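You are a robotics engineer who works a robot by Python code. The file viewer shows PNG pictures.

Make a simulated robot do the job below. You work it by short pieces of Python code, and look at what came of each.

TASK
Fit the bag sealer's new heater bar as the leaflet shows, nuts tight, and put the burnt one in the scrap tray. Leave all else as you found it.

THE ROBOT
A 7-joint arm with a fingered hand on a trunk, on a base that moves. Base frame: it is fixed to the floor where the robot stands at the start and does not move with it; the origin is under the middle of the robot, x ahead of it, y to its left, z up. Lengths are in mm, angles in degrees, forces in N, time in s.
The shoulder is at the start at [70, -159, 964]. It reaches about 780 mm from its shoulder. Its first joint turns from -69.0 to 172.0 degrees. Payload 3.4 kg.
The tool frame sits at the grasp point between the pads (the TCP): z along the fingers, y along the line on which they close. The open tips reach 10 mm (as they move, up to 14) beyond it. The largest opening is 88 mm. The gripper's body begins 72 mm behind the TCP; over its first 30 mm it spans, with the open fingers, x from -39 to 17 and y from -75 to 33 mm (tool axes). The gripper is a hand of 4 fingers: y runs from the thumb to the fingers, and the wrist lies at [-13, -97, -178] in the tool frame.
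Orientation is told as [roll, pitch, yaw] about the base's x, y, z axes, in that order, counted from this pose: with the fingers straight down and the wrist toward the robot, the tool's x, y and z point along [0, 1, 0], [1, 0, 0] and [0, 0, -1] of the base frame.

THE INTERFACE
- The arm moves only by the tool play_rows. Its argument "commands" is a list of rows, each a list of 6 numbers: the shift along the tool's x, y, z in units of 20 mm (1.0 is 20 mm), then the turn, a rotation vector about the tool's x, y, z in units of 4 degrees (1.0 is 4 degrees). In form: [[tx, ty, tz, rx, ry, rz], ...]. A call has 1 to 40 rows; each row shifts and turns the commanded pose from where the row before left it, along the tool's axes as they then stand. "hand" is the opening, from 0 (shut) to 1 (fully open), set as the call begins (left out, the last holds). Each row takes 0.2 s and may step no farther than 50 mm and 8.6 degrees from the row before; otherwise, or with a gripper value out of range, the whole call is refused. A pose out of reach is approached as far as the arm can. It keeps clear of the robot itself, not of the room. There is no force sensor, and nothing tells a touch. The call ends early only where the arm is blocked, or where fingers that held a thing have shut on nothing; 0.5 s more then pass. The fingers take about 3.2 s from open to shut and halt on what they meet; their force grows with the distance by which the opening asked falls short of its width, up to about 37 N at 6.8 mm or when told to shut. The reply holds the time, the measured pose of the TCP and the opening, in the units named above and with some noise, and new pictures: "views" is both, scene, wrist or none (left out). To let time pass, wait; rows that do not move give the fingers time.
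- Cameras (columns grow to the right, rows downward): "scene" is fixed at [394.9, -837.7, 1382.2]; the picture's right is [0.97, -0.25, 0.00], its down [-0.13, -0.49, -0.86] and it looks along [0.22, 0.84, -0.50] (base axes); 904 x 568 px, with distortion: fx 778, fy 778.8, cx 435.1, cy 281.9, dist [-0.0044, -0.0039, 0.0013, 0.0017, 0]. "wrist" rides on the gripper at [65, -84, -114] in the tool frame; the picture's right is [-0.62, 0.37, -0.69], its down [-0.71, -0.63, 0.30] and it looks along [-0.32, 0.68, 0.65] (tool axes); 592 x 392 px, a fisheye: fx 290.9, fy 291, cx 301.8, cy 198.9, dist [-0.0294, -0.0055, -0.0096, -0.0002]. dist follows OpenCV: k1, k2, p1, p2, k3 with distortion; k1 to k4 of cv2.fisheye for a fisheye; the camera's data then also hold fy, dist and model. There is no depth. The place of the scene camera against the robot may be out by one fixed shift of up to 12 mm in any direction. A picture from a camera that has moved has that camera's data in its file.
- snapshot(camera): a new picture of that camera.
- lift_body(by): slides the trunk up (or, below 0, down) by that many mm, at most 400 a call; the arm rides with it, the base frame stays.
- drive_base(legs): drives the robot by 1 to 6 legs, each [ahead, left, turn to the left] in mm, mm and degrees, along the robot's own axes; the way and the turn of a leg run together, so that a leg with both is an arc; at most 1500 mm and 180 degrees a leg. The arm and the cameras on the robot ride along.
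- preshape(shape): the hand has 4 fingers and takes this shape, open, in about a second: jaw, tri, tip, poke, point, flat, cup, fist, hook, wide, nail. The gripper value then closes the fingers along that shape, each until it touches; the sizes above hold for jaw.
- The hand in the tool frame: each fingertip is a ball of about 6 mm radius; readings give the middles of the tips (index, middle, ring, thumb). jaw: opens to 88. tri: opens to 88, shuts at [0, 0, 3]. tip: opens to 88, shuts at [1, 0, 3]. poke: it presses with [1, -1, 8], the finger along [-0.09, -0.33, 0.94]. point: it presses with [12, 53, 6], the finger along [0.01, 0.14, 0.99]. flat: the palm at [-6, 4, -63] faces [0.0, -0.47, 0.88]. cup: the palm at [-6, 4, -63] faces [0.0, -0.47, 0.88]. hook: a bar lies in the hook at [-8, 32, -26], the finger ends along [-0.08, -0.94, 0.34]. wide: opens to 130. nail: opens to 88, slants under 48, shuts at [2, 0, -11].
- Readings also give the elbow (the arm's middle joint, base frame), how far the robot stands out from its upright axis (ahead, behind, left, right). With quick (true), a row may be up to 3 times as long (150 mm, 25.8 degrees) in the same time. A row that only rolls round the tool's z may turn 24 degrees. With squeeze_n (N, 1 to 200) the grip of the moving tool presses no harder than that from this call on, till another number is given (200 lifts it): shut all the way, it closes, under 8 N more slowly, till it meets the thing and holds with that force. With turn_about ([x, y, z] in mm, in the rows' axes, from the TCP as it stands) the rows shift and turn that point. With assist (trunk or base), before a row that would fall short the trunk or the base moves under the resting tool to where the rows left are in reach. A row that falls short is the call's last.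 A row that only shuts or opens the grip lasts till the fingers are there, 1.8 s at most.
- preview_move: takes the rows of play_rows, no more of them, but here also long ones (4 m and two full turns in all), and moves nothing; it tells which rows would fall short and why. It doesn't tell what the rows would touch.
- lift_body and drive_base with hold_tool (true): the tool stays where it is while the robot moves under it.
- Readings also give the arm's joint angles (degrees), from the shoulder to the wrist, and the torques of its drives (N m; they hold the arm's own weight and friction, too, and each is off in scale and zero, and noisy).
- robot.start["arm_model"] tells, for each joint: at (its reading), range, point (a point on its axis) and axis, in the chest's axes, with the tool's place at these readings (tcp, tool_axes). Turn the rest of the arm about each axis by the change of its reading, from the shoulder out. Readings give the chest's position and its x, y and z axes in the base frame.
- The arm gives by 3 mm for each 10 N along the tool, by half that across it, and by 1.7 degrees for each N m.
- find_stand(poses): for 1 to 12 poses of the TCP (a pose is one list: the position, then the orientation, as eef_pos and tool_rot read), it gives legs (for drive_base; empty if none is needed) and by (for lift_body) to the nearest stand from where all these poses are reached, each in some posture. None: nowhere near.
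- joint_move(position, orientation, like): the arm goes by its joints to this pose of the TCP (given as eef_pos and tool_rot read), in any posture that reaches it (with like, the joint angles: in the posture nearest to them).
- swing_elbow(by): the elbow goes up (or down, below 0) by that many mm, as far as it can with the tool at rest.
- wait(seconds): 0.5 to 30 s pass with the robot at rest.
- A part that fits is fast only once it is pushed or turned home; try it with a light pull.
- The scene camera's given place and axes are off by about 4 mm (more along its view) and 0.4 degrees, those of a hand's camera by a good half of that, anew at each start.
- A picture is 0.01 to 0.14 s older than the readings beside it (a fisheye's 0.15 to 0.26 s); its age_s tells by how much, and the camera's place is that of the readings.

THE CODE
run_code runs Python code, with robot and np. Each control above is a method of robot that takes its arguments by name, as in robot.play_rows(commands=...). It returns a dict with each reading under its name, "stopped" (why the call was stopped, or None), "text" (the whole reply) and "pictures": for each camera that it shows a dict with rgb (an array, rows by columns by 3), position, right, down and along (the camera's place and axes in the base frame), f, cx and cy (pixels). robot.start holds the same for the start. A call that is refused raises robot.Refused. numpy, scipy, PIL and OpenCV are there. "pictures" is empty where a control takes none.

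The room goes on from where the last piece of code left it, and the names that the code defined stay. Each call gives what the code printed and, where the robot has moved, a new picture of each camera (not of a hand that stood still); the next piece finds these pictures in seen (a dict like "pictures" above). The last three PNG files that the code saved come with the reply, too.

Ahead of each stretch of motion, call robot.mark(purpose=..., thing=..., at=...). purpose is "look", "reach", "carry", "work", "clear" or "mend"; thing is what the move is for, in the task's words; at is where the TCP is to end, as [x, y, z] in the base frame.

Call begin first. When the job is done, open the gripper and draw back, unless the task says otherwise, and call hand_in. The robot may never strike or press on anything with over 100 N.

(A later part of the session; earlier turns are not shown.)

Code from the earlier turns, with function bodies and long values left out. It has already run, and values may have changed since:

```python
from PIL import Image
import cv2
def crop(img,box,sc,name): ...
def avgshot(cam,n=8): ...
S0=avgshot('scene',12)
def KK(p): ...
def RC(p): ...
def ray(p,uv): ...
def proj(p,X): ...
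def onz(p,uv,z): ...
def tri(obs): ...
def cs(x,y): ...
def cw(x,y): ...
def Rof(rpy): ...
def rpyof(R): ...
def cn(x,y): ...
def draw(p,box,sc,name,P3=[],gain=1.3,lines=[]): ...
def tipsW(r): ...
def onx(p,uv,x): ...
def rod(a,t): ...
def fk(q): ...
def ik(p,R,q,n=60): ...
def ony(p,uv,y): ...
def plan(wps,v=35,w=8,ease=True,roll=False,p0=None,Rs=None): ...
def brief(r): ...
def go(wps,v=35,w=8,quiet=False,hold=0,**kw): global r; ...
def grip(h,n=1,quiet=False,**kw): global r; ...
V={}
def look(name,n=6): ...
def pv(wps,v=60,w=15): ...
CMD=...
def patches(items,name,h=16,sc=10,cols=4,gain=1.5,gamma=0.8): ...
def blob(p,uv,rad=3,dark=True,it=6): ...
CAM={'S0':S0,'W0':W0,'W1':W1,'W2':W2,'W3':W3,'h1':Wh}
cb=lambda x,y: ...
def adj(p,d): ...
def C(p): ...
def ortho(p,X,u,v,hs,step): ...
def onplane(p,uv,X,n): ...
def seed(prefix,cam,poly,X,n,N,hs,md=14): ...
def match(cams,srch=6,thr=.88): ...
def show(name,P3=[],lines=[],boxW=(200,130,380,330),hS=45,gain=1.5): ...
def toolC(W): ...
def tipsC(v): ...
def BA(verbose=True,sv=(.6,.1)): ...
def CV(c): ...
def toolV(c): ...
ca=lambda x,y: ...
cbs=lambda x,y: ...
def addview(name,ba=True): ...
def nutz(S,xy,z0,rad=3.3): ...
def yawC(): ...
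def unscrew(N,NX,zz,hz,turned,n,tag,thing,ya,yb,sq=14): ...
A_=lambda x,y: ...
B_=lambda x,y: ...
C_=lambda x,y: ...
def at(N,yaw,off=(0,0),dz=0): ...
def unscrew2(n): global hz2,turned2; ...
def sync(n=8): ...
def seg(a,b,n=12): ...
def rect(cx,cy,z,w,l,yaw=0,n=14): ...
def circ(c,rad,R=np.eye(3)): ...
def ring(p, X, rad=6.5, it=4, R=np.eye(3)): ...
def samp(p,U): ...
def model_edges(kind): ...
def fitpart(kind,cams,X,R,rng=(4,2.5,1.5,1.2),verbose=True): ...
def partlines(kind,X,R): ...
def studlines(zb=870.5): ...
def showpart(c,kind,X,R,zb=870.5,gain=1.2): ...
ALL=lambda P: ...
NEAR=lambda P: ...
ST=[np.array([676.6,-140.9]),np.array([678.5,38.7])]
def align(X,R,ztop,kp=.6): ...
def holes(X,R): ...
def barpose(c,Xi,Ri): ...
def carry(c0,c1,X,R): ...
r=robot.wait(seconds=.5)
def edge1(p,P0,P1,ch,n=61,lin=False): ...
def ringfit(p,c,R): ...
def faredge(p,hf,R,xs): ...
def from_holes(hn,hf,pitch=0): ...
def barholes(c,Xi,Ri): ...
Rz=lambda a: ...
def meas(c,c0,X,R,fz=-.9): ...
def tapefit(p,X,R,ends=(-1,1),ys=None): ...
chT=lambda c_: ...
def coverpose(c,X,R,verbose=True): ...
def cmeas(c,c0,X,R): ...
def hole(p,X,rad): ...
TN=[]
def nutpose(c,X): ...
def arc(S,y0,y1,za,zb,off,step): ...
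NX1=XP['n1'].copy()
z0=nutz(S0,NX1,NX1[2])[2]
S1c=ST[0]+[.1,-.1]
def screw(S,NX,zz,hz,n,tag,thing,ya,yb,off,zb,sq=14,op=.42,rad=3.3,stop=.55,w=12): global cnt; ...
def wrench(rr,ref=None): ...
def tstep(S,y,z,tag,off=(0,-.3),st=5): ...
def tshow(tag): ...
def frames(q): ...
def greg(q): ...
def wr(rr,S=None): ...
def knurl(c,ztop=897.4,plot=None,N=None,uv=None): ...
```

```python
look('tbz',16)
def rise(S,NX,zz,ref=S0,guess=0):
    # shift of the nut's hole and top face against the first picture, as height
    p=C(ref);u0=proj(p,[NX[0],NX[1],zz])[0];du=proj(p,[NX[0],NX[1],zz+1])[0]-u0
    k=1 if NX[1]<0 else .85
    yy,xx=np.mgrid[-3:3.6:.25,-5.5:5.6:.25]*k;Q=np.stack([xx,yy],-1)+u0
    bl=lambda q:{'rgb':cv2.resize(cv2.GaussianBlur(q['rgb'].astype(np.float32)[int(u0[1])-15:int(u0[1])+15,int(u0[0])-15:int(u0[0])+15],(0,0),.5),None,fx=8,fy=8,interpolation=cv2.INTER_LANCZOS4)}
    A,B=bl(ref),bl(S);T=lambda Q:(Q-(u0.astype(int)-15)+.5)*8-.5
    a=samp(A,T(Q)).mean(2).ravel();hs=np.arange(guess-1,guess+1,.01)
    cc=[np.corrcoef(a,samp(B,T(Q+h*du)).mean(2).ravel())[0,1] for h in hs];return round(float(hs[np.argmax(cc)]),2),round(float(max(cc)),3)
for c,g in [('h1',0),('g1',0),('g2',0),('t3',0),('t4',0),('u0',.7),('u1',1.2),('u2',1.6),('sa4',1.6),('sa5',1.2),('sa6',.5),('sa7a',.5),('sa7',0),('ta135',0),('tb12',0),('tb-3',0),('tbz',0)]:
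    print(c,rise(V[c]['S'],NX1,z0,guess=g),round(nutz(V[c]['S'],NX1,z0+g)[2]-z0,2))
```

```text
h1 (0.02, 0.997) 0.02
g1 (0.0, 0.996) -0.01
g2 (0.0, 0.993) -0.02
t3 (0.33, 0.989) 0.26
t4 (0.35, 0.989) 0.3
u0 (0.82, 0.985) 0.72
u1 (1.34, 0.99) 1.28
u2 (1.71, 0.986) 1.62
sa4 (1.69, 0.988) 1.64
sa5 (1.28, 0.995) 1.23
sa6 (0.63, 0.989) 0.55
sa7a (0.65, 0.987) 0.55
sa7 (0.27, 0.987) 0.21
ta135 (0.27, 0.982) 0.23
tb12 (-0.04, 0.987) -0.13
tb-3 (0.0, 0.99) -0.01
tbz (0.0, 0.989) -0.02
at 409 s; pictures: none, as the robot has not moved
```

```python
robot.mark(purpose='work',thing='tighten the near thumb nut',at=[*S1c,895])
grip(.42,quiet=True);look('tc_open0',8);print(rise(V['tc_open0']['S'],NX1,z0));sync()
go(arc(S1c,yawC(),160,CMD['p'][2],895.6,(-.3,-.3),16),w=17,hold=1);print(wr(r,ST[0]))
grip(0,squeeze_n=19);look('tc160',6);print(wr(r,ST[0]),rise(V['tc160']['S'],NX1,z0))
for y in (145,130,115):
    tstep(S1c,y,895.3,'tc',off=(-.3,-.3),st=5);w_=wr(r,ST[0]);print('    ',w_,rise(V['tc%d'%y]['S'],NX1,z0))
    if abs(r['fingertips'][3][0])>5 or np.linalg.norm(w_[1])>12: break
tshow('tc')
Image.fromarray(np.vstack([knurl(c) for c in V if c[:2] in('tc',)])).save('b.png')
u=proj(C(S0),NX1-[0,0,5])[0]
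patches([(c,V[c]['S'],u) for c in V if c[:2]=='tc'],'c.png',h=22,sc=9,gain=2.2,cols=3)
```

```text
(0.04, 0.99)
sync [-0.94  0.07  0.31] [ 0.06 -0.02 -0.  ]
t 413.5 pos [676.8, -140.4, 895.1] rot [-0.2, 0.0, 160.0] err [ 0.5  0.8 -0.5] op 38.2 q [  92   27   60   56  -46  -94 -140] tq [11.72, -0.47, 4.51, -1.73, 0.25, -0.29, -0.15] 
('F', array([0.5, 0. , 0.1]), 'Mz', np.float64(0.04), '+-', np.float64(0.06))
t 415.4 pos [677.0, -140.1, 895.2] rot [-0.2, 0.0, 159.9] err [ 0.7  1.1 -0.4] op 15.1 q [  92   27   60   56  -46  -94 -140] tq [12.16, 0.46, 4.36, -1.35, 0.21, -0.29, -0.12] 
   tips [[8.6, 13.0, 4.0], [-8.2, 13.1, 2.4], [-20.6, -6.0, -52.2], [0.9, -17.0, 2.1]]
('F', array([-0.7, -0.5,  0.5]), 'Mz', np.float64(-0.02), '+-', np.float64(0.06)) (-0.01, 0.992)
t 416.5 pos [676.5, -140.9, 894.9] rot [-0.1, -0.4, 145.3] err [ 0.2  0.2 -0.4] op 14.7 q [  91   32   63   59  -44  -89 -128] tq [11.89, -0.25, 4.73, -0.68, 0.46, 0.3, -0.08] 
     [[8.3, 11.6, 3.3], [-8.2, 13.1, 2.4], [-20.3, -3.8, -54.2], [-2.8, -17.0, 2.2]]
     ('F', array([-0.2,  1.7, -1.1]), 'Mz', np.float64(-0.15), '+-', np.float64(0.07)) (-0.05, 0.99)
t 417.7 pos [676.7, -140.3, 895.1] rot [-0.1, -0.1, 130.1] err [ 0.4  0.7 -0.2] op 14.7 q [  92   37   62   65  -40  -80 -116] tq [12.09, -0.07, 5.43, -0.85, 0.54, 0.16, -0.04] 
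     [[7.0, 12.3, 3.8], [-8.2, 13.1, 2.4], [-20.7, -2.5, -55.4], [-1.3, -17.1, 2.1]]
     ('F', array([-0.2,  1. ,  0.9]), 'Mz', np.float64(-0.17), '+-', np.float64(0.08)) (-0.09, 0.985)
t 419.3 pos [676.4, -140.5, 895.1] rot [0.0, -0.4, 115.4] err [ 0.1  0.4 -0.2] op 15.0 q [  94   42   61   72  -38  -70 -105] tq [11.04, 1.74, 4.67, -1.54, -0.08, -0.29, -0.04] 
     [[6.1, 12.8, 2.8], [-8.2, 13.1, 2.4], [-20.7, -2.5, -55.4], [-1.3, -17.1, 2.1]]
     ('F', array([-1.5, -3.6,  1.2]), 'Mz', np.float64(-0.13), '+-', np.float64(0.09)) (-0.18, 0.981)
at 419 s; pictures: scene, wrist, a.png, b.png, c.png
```

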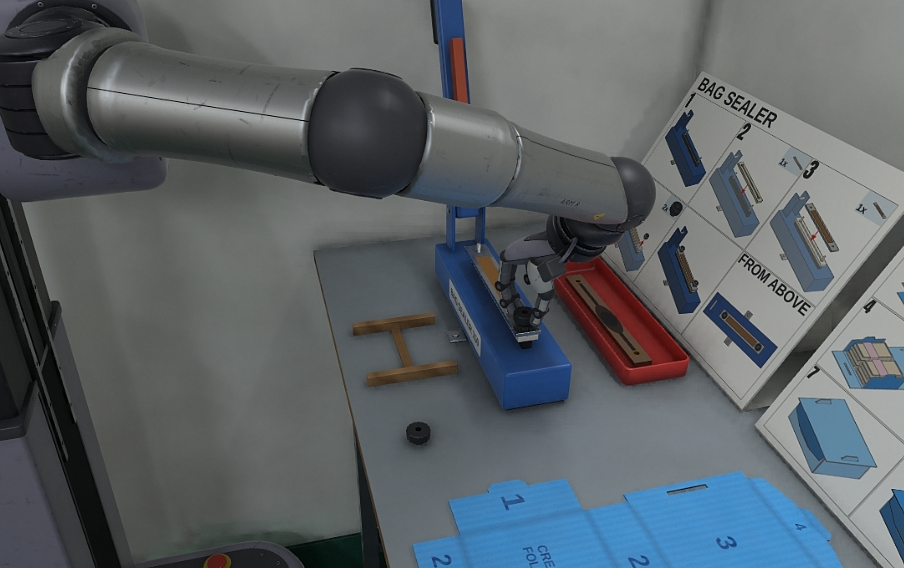

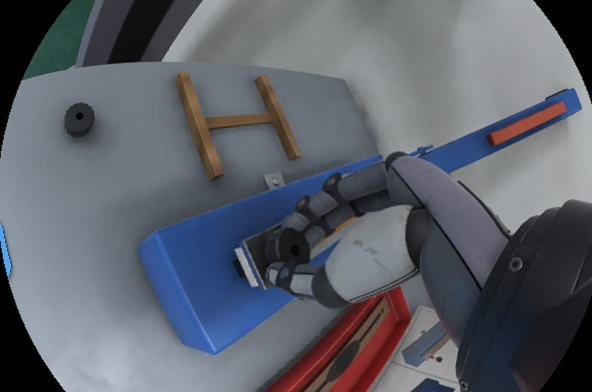

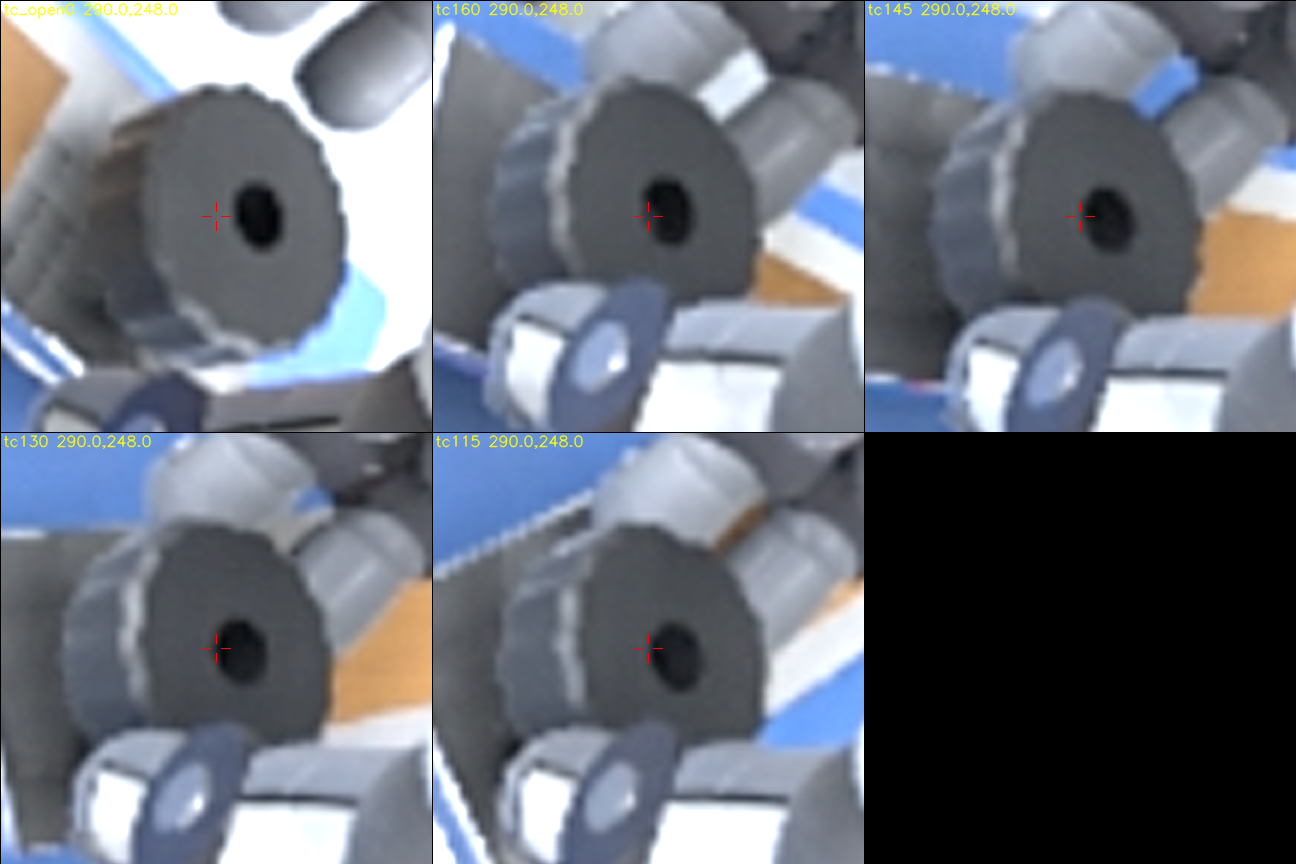

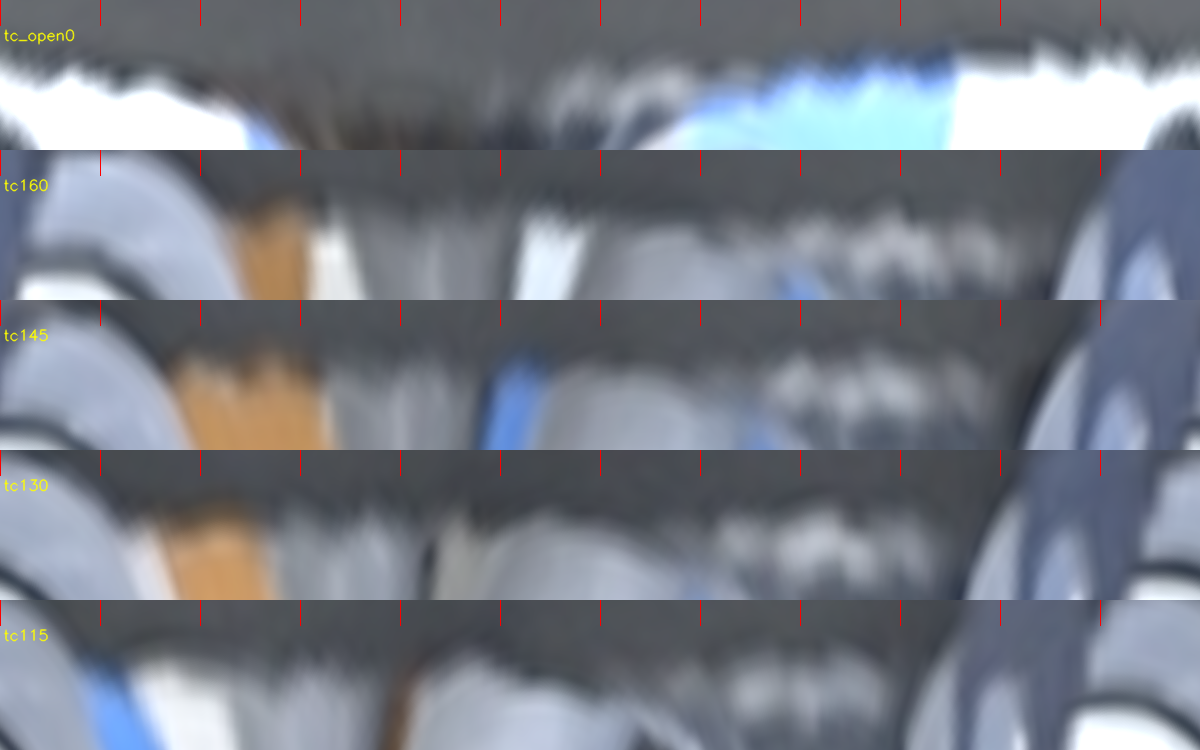

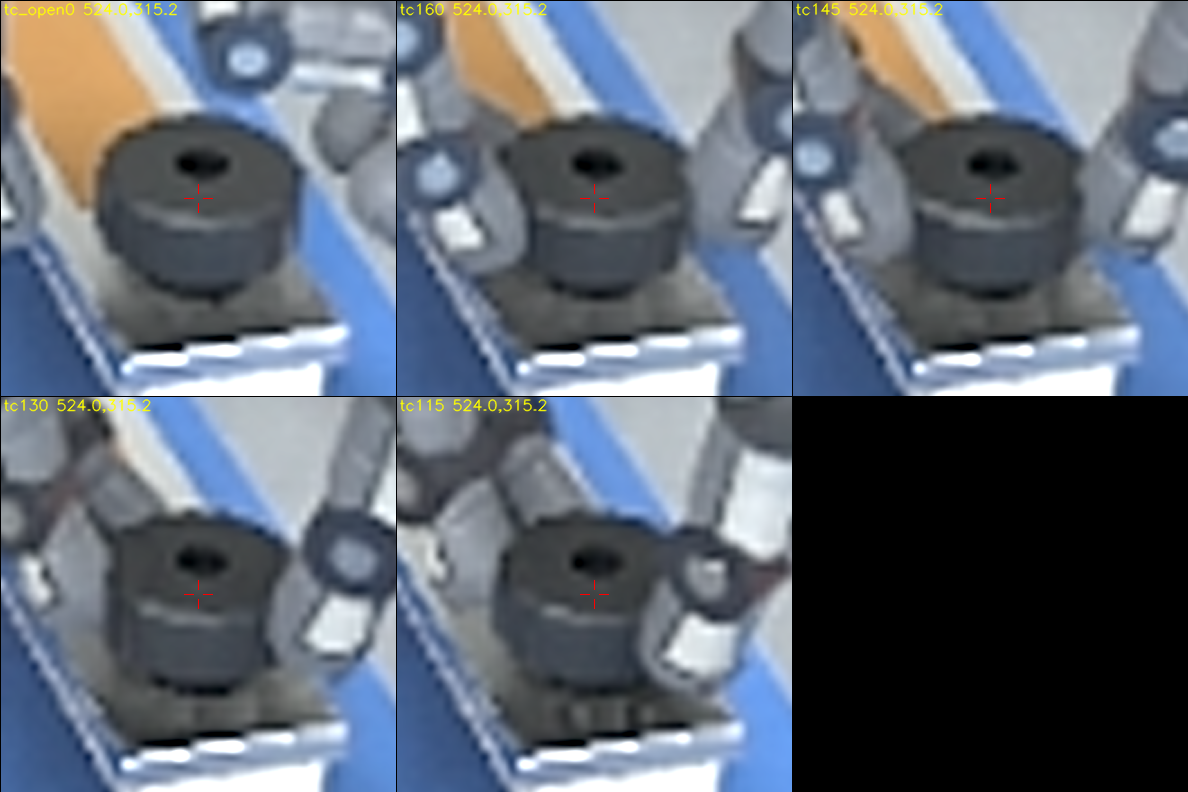

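```python
for y in (95,75,55):
    tstep(S1c,y,895.2,'tc',off=(-.3,-.3),st=5);w_=wr(r,ST[0]);print('    ',w_)
    if abs(r['fingertips'][3][0])>4 or np.linalg.norm(w_[1])>12 or w_[3]<-.35: break
tshow('tc')
Image.fromarray(np.vstack([knurl(c) for c in V if c[:2] in('tc',)])).save('b.png')
```

```text
t 420.6 pos [676.3, -140.7, 895.1] rot [0.0, -0.3, 95.4] err [-0.1  0.  -0.1] op 15.6 q [ 96  50  59  82 -40 -56 -88] tq [10.59, 1.63, 4.86, -1.58, -0.2, 0.0, 0.07] 
     [[6.8, 12.8, 2.8], [-7.9, 13.7, 4.0], [-20.7, -2.5, -55.4], [-2.0, -17.2, 1.5]]
     ('F', array([-2. , -4.1,  1.6]), 'Mz', np.float64(-0.35), '+-', np.float64(0.1))
t 421.9 pos [676.4, -140.2, 895.0] rot [0.3, -0.4, 75.4] err [-0.1  0.4 -0.2] op 15.5 q [102  54  52  92 -44 -39 -67] tq [9.66, 0.57, 4.8, -1.51, -0.1, 0.3, 0.07] 
     [[6.8, 12.8, 2.8], [-6.6, 14.0, 3.7], [-20.7, -2.5, -55.4], [-3.2, -16.8, 1.6]]
     ('F', array([-1.9, -3.4,  0.8]), 'Mz', np.float64(-0.46), '+-', np.float64(0.1))
at 422 s; pictures: scene, wrist, a.png, b.png
```

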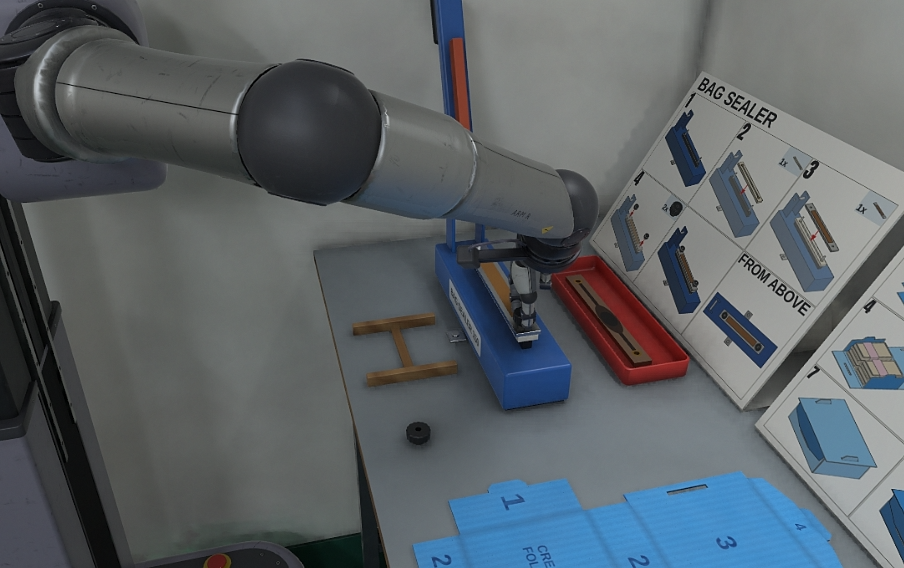

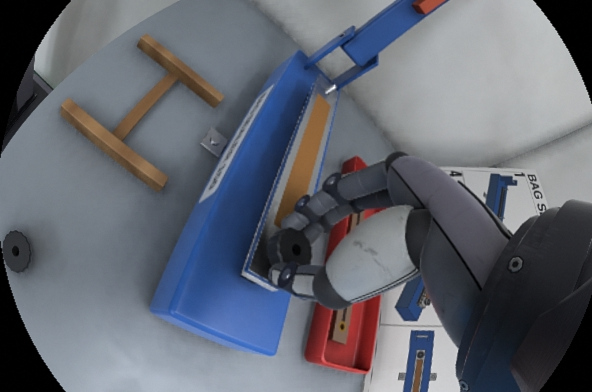

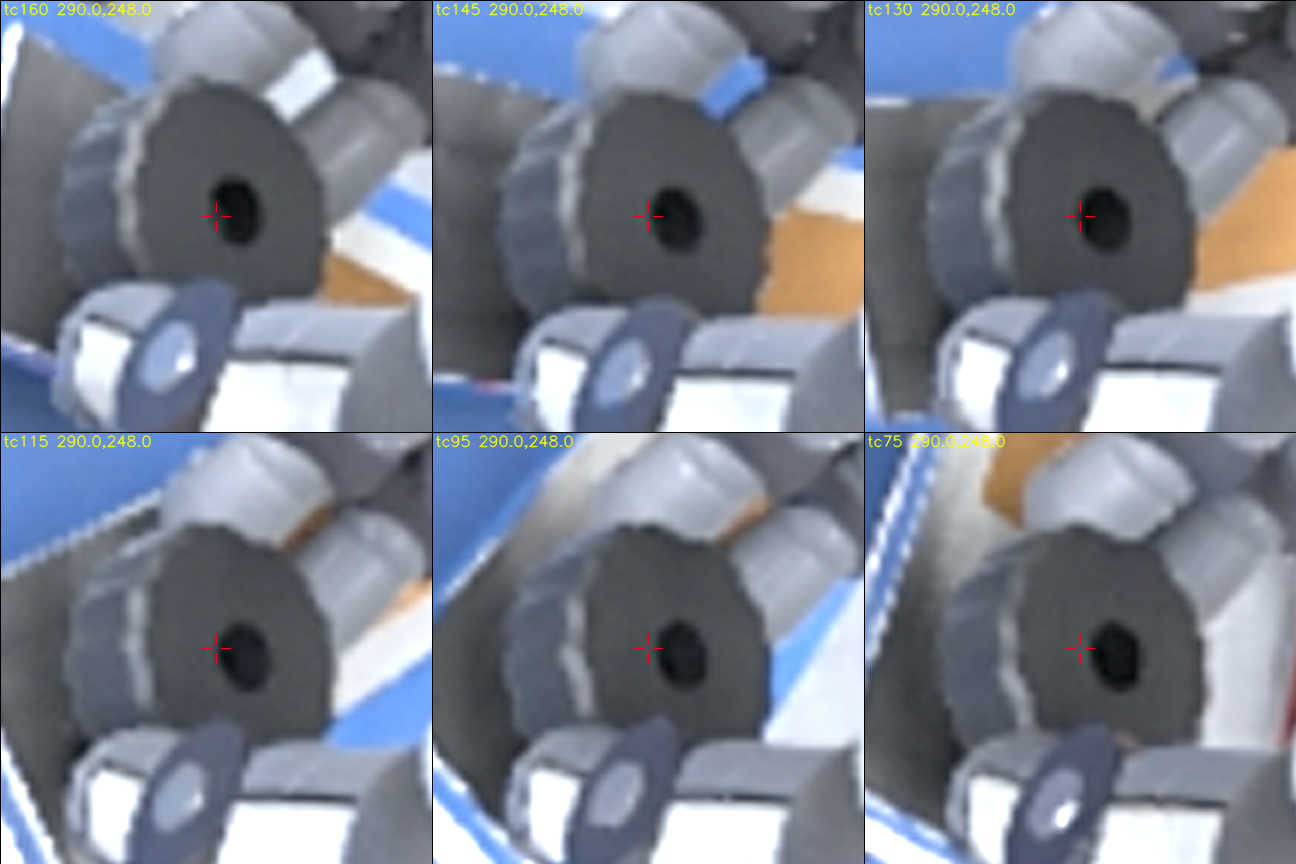

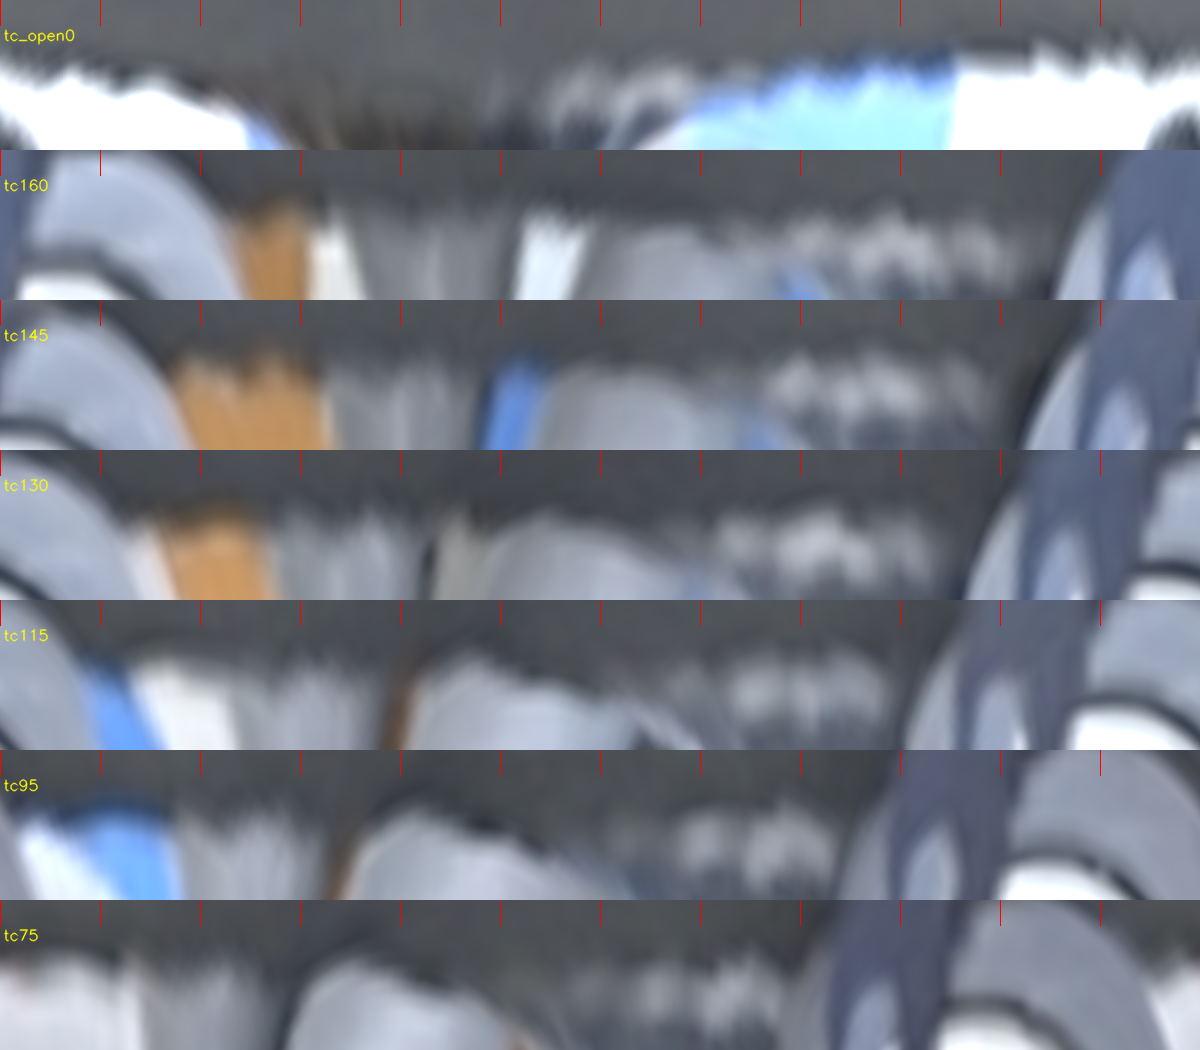

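```python
for y in (60,45,25,5):
    tstep(S1c,y,895.1,'tc',off=(-.3,-.3),st=5);w_=wr(r,ST[0]);print('    ',w_,rise(V['tc%d'%y]['S'],NX1,z0))
    if abs(r['fingertips'][3][0])>6 or np.linalg.norm(w_[1])>12 or w_[3]<-.8: break
tshow('tc')
Image.fromarray(np.vstack([knurl(c) for c in V if c[:2] in('tc',)][4:])).save('b.png')
```

```text
t 423.0 pos [676.4, -140.2, 895.2] rot [0.1, -0.1, 60.8] err [-0.2  0.4  0.1] op 15.0 q [110  54  42 100 -51 -26 -48] tq [9.16, -1.16, 4.53, -1.29, 0.01, 0.23, 0.16] 
     [[6.8, 12.8, 2.8], [-6.2, 15.4, 4.4], [-20.7, -2.5, -55.4], [-0.7, -17.4, 2.3]]
     ('F', array([-2.5, -2.6,  1.1]), 'Mz', np.float64(-0.56), '+-', np.float64(0.1)) (-1.0, -0.44)
t 424.4 pos [676.7, -135.9, 897.4] rot [0.4, -0.3, 45.5] err [0.  4.7 2.3] op 6.4 q [122  46  25 106 -59  -9 -19] tq [7.74, 0.62, 0.15, -4.69, -0.57, -0.88, -0.45] 
     [[9.1, 7.4, 2.7], [-12.4, 10.2, 4.0], [-20.7, -2.5, -55.4], [11.9, 2.6, -2.8]]
     ('F', array([ -1.3, -13.3,  -0.5]), 'Mz', np.float64(0.08), '+-', np.float64(0.13)) (-0.14, 0.869)
at 424 s; pictures: scene, wrist, a.png, b.png
```

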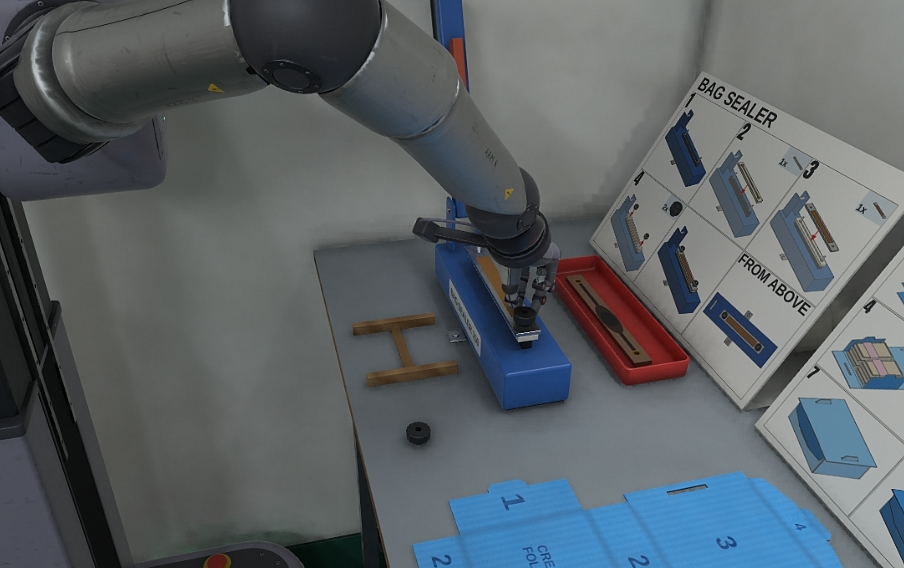

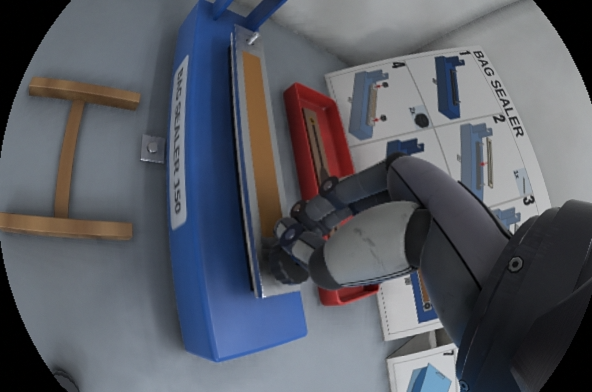

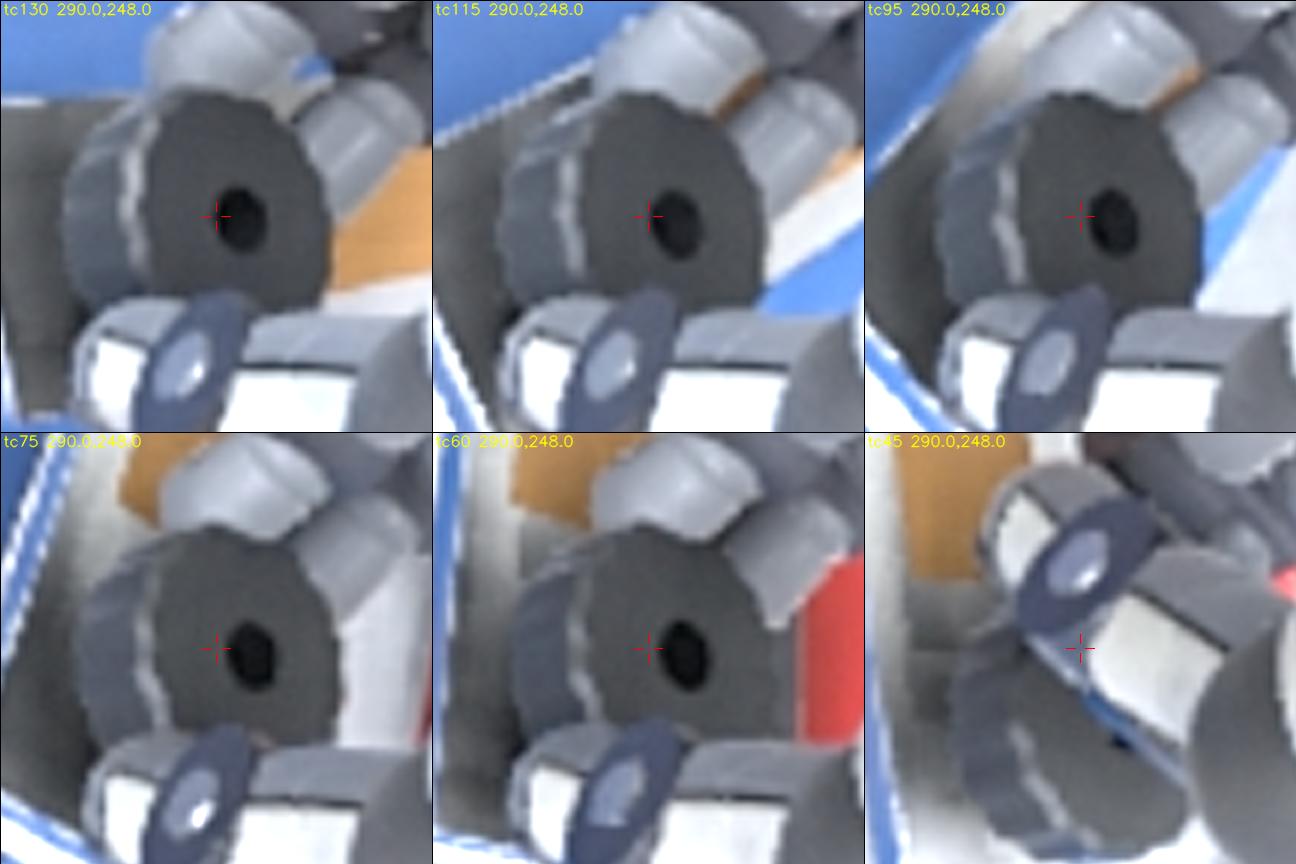

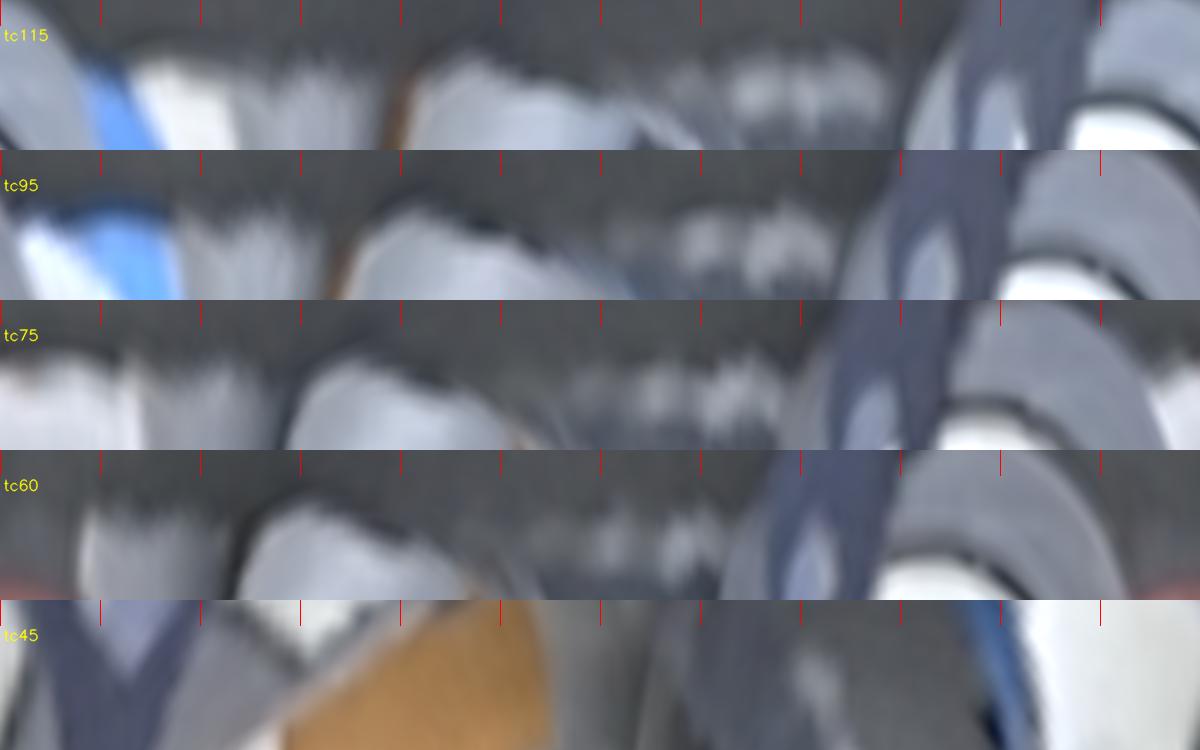

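```python
robot.mark(purpose='work',thing='tighten the near thumb nut',at=[*S1c,895])
grip(.44,n=5);look('td_open',8);print(rise(V['td_open']['S'],NX1,z0));sync()
go(arc(S1c,yawC(),140,CMD['p'][2],894.8,(-.3,-.3),16),w=17,hold=1);look('td_open2',8);print(wr(r,ST[0]),rise(V['td_open2']['S'],NX1,z0))
grip(0,squeeze_n=25);look('td140',6);print(wr(r,ST[0]))
for y in (128,116):
    tstep(S1c,y,894.7,'td',off=(-.3,-.3),st=4);w_=wr(r,ST[0]);print('    ',w_,rise(V['td%d'%y]['S'],NX1,z0))
    if abs(r['fingertips'][3][0])>6 or np.linalg.norm(w_[1])>10 or w_[3]<-.7: break
tshow('td')
Image.fromarray(np.vstack([knurl(c) for c in V if c[:2] in('td',)])).save('b.png')
```

```text
t 426.5 pos [674.5, -141.7, 896.0] rot [0.3, 0.0, 45.0] err [-2.2 -1.1  0.9] op 40.1 q [122  46  24 106 -59  -9 -19] tq [8.75, -2.76, 4.85, -1.25, 0.03, 0.51, -0.13] 
   tips [[7.6, 25.3, 3.0], [-6.9, 26.0, 3.9], [-20.7, -5.7, -45.9], [0.2, -26.3, 1.9]]
(0.1, 0.846)
sync [-0.84 -1.2   0.43] [ 0.09  0.01 -0.02]
t 428.6 pos [675.5, -141.9, 894.7] rot [0.1, -0.1, 139.9] err [-0.8 -0.9 -0.1] op 40.1 q [  91   33   62   61  -42  -86 -124] tq [11.92, -0.41, 4.64, -1.38, 0.23, -0.2, -0.03] 
('F', array([ 0.1, -0.2,  0.5]), 'Mz', np.float64(-0.02), '+-', np.float64(0.07)) (-0.06, 0.992)
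t 430.5 pos [675.7, -141.7, 894.6] rot [0.0, -0.2, 139.9] err [-0.6 -0.7 -0.2] op 15.5 q [  91   33   62   61  -42  -86 -124] tq [12.21, -0.08, 5.2, -0.64, 0.45, -0.06, -0.14] 
   tips [[8.9, 11.9, 3.2], [-7.7, 12.3, 3.4], [-21.4, -6.5, -52.4], [1.6, -16.8, 1.4]]
('F', array([-0.8,  1.1,  1. ]), 'Mz', np.float64(-0.01), '+-', np.float64(0.08))
t 431.8 pos [674.8, -142.2, 894.9] rot [0.0, -0.4, 128.2] err [-1.5 -1.3  0.2] op 16.0 q [  92   38   62   66  -40  -79 -115] tq [11.72, -0.56, 5.89, -1.06, 0.66, 0.34, -0.14] 
     [[6.8, 12.6, 2.4], [-7.8, 13.5, 3.3], [-21.2, -4.2, -55.1], [-3.6, -17.0, 2.3]]
     ('F', array([1.2, 1.7, 0.4]), 'Mz', np.float64(-0.09), '+-', np.float64(0.08)) (-0.29, 0.979)
t 433.0 pos [674.4, -142.6, 894.3] rot [0.0, -0.3, 116.8] err [-1.9 -1.7 -0.4] op 15.3 q [  93   42   62   72  -40  -72 -105] tq [12.78, -0.68, 7.35, -0.98, 1.01, 1.03, 0.06] 
     [[6.8, 11.0, 3.2], [-9.3, 13.2, 2.5], [-21.2, -2.9, -54.4], [-5.1, -16.2, 1.1]]
     ('F', array([2.5, 3.4, 2.2]), 'Mz', np.float64(-0.45), '+-', np.float64(0.09)) (-0.23, 0.978)
at 433 s; pictures: scene, wrist, a.png, b.png
```

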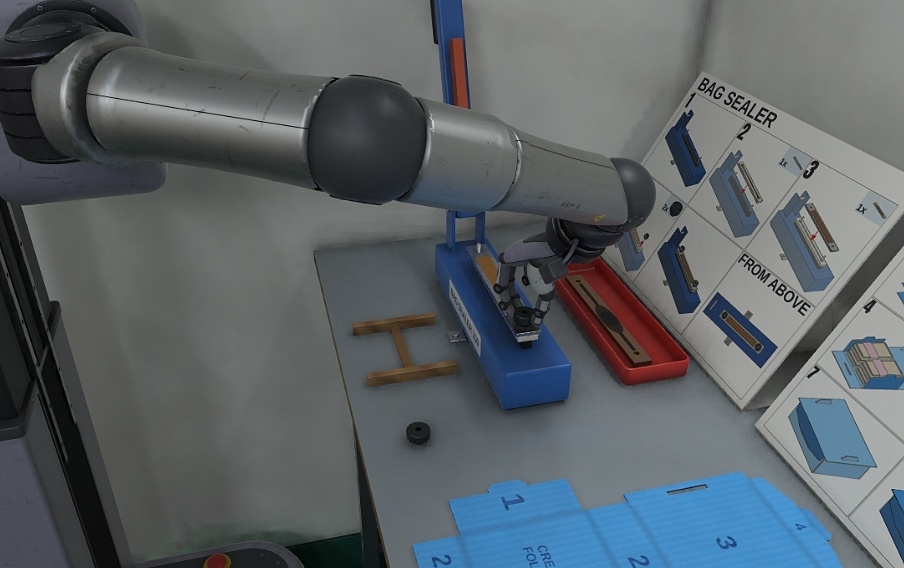

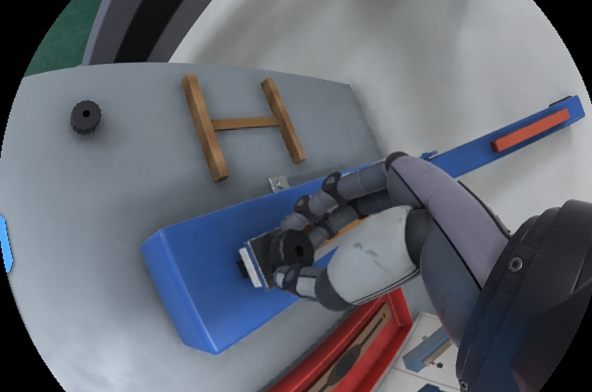

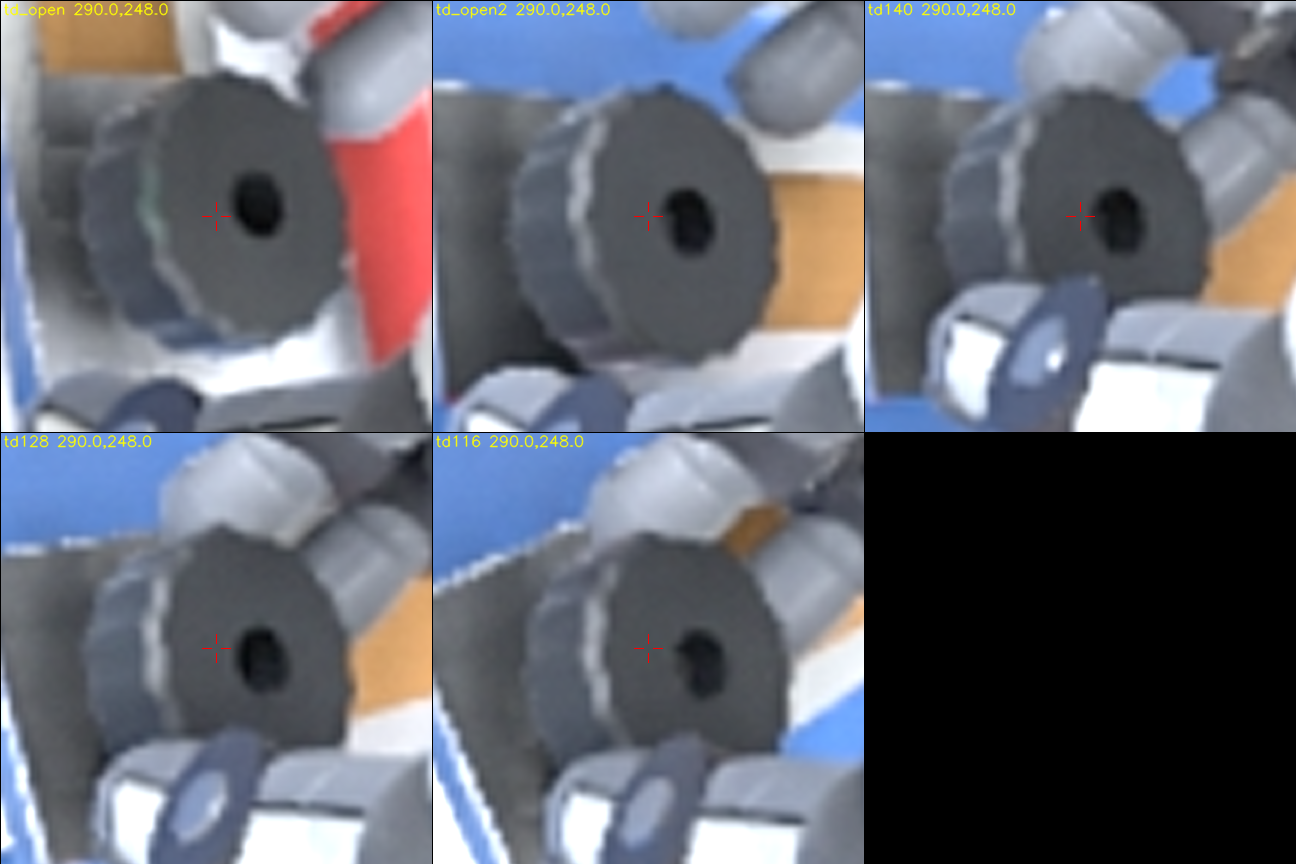

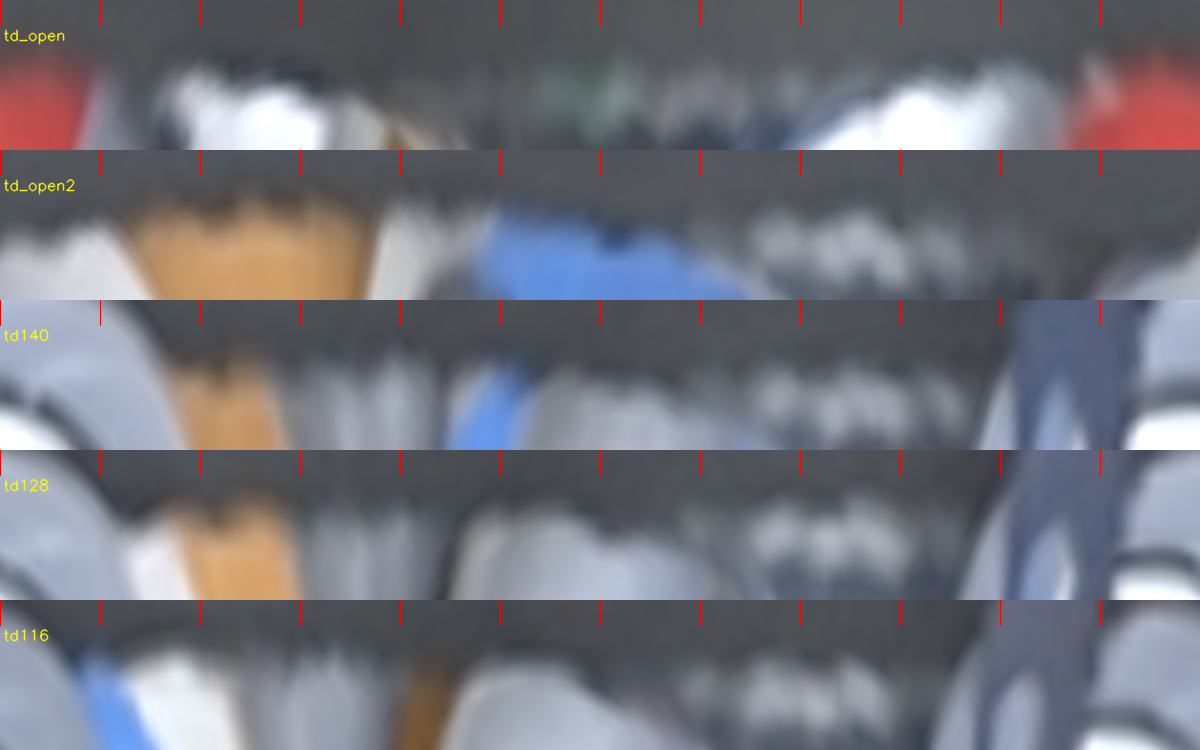

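```python
robot.mark(purpose='clear',thing='near thumb nut',at=list(CMD['p']+[0,0,25]))
grip(.47,n=3);look('te_open',10);print(rise(V['te_open']['S'],NX1,z0));sync()
Image.fromarray(np.vstack([knurl(c) for c in ('td_open2','td116','te_open')])).save('c.png')
CAM['e1']=V['e1']['W'];match(['e1'],srch=4);BA(False)
Sx=C(V['e5']['S']);t=tri([(Sx,hole(Sx,TN[1],3.6)),(CV('e1'),hole(CV('e1'),TN[1],10)),(CV('p2c'),hole(CV('p2c'),TN[1],7))]);print(t)
G2=np.array([t[0][0]+.5,t[0][1]+.3,814.5]);p0=CMD['p'].copy()
wps=[(p0+[0,0,24],112),((635,-175,915),85),((570,-208,880),45),(G2+[6,0,35],22),(G2+[0,0,20],20),(G2+[0,0,7],20),(G2,20)]
t=pv(wps+[(G2+[3,0,35],20),((590,-160,905),15),((660,-20,930),8),((679,39,915),5)]);print(t)
if 'every row' in t[1]:
    robot.mark(purpose='reach',thing='far thumb nut',at=list(G2))
    go(wps,v=[12,25,30,25,12,7,3.5],w=8,hold=2);look('j1',4);print(toolC(V['j1']['W'])[0])
    show('j1',[TN[1]])
```

```text
t 434.6 pos [677.2, -142.3, 896.1] rot [-0.1, -0.3, 116.0] err [ 0.9 -1.4  1.4] op 41.5 q [  93   42   62   72  -40  -71 -105] tq [10.82, -0.09, 5.46, -0.82, 0.35, -0.01, -0.11] 
   tips [[6.8, 26.2, 2.9], [-7.4, 27.3, 3.5], [-21.1, -5.8, -47.8], [-0.7, -27.8, 2.9]]
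(-0.03, 0.992)
sync [ 0.05  0.03 -0.32] [-0.03  0.04 -0.01]
(array([ 533.89, -214.03,  817.02]), [0.21, 0.28, 0.41])
(19, 'every row is in reach')
t 439.9 pos [535.7, -214.7, 815.8] rot [0.0, -0.1, 19.9] err [ 1.3 -1.   1.3] op 41.5 q [ 110   86   23  129 -165  -29   66] tq [2.53, -3.19, 4.61, 1.47, -0.3, 0.33, -0.06] 
[ 533.69 -214.06  813.87]
at 440 s; pictures: scene, wrist, c.png, a.png, b.png
```

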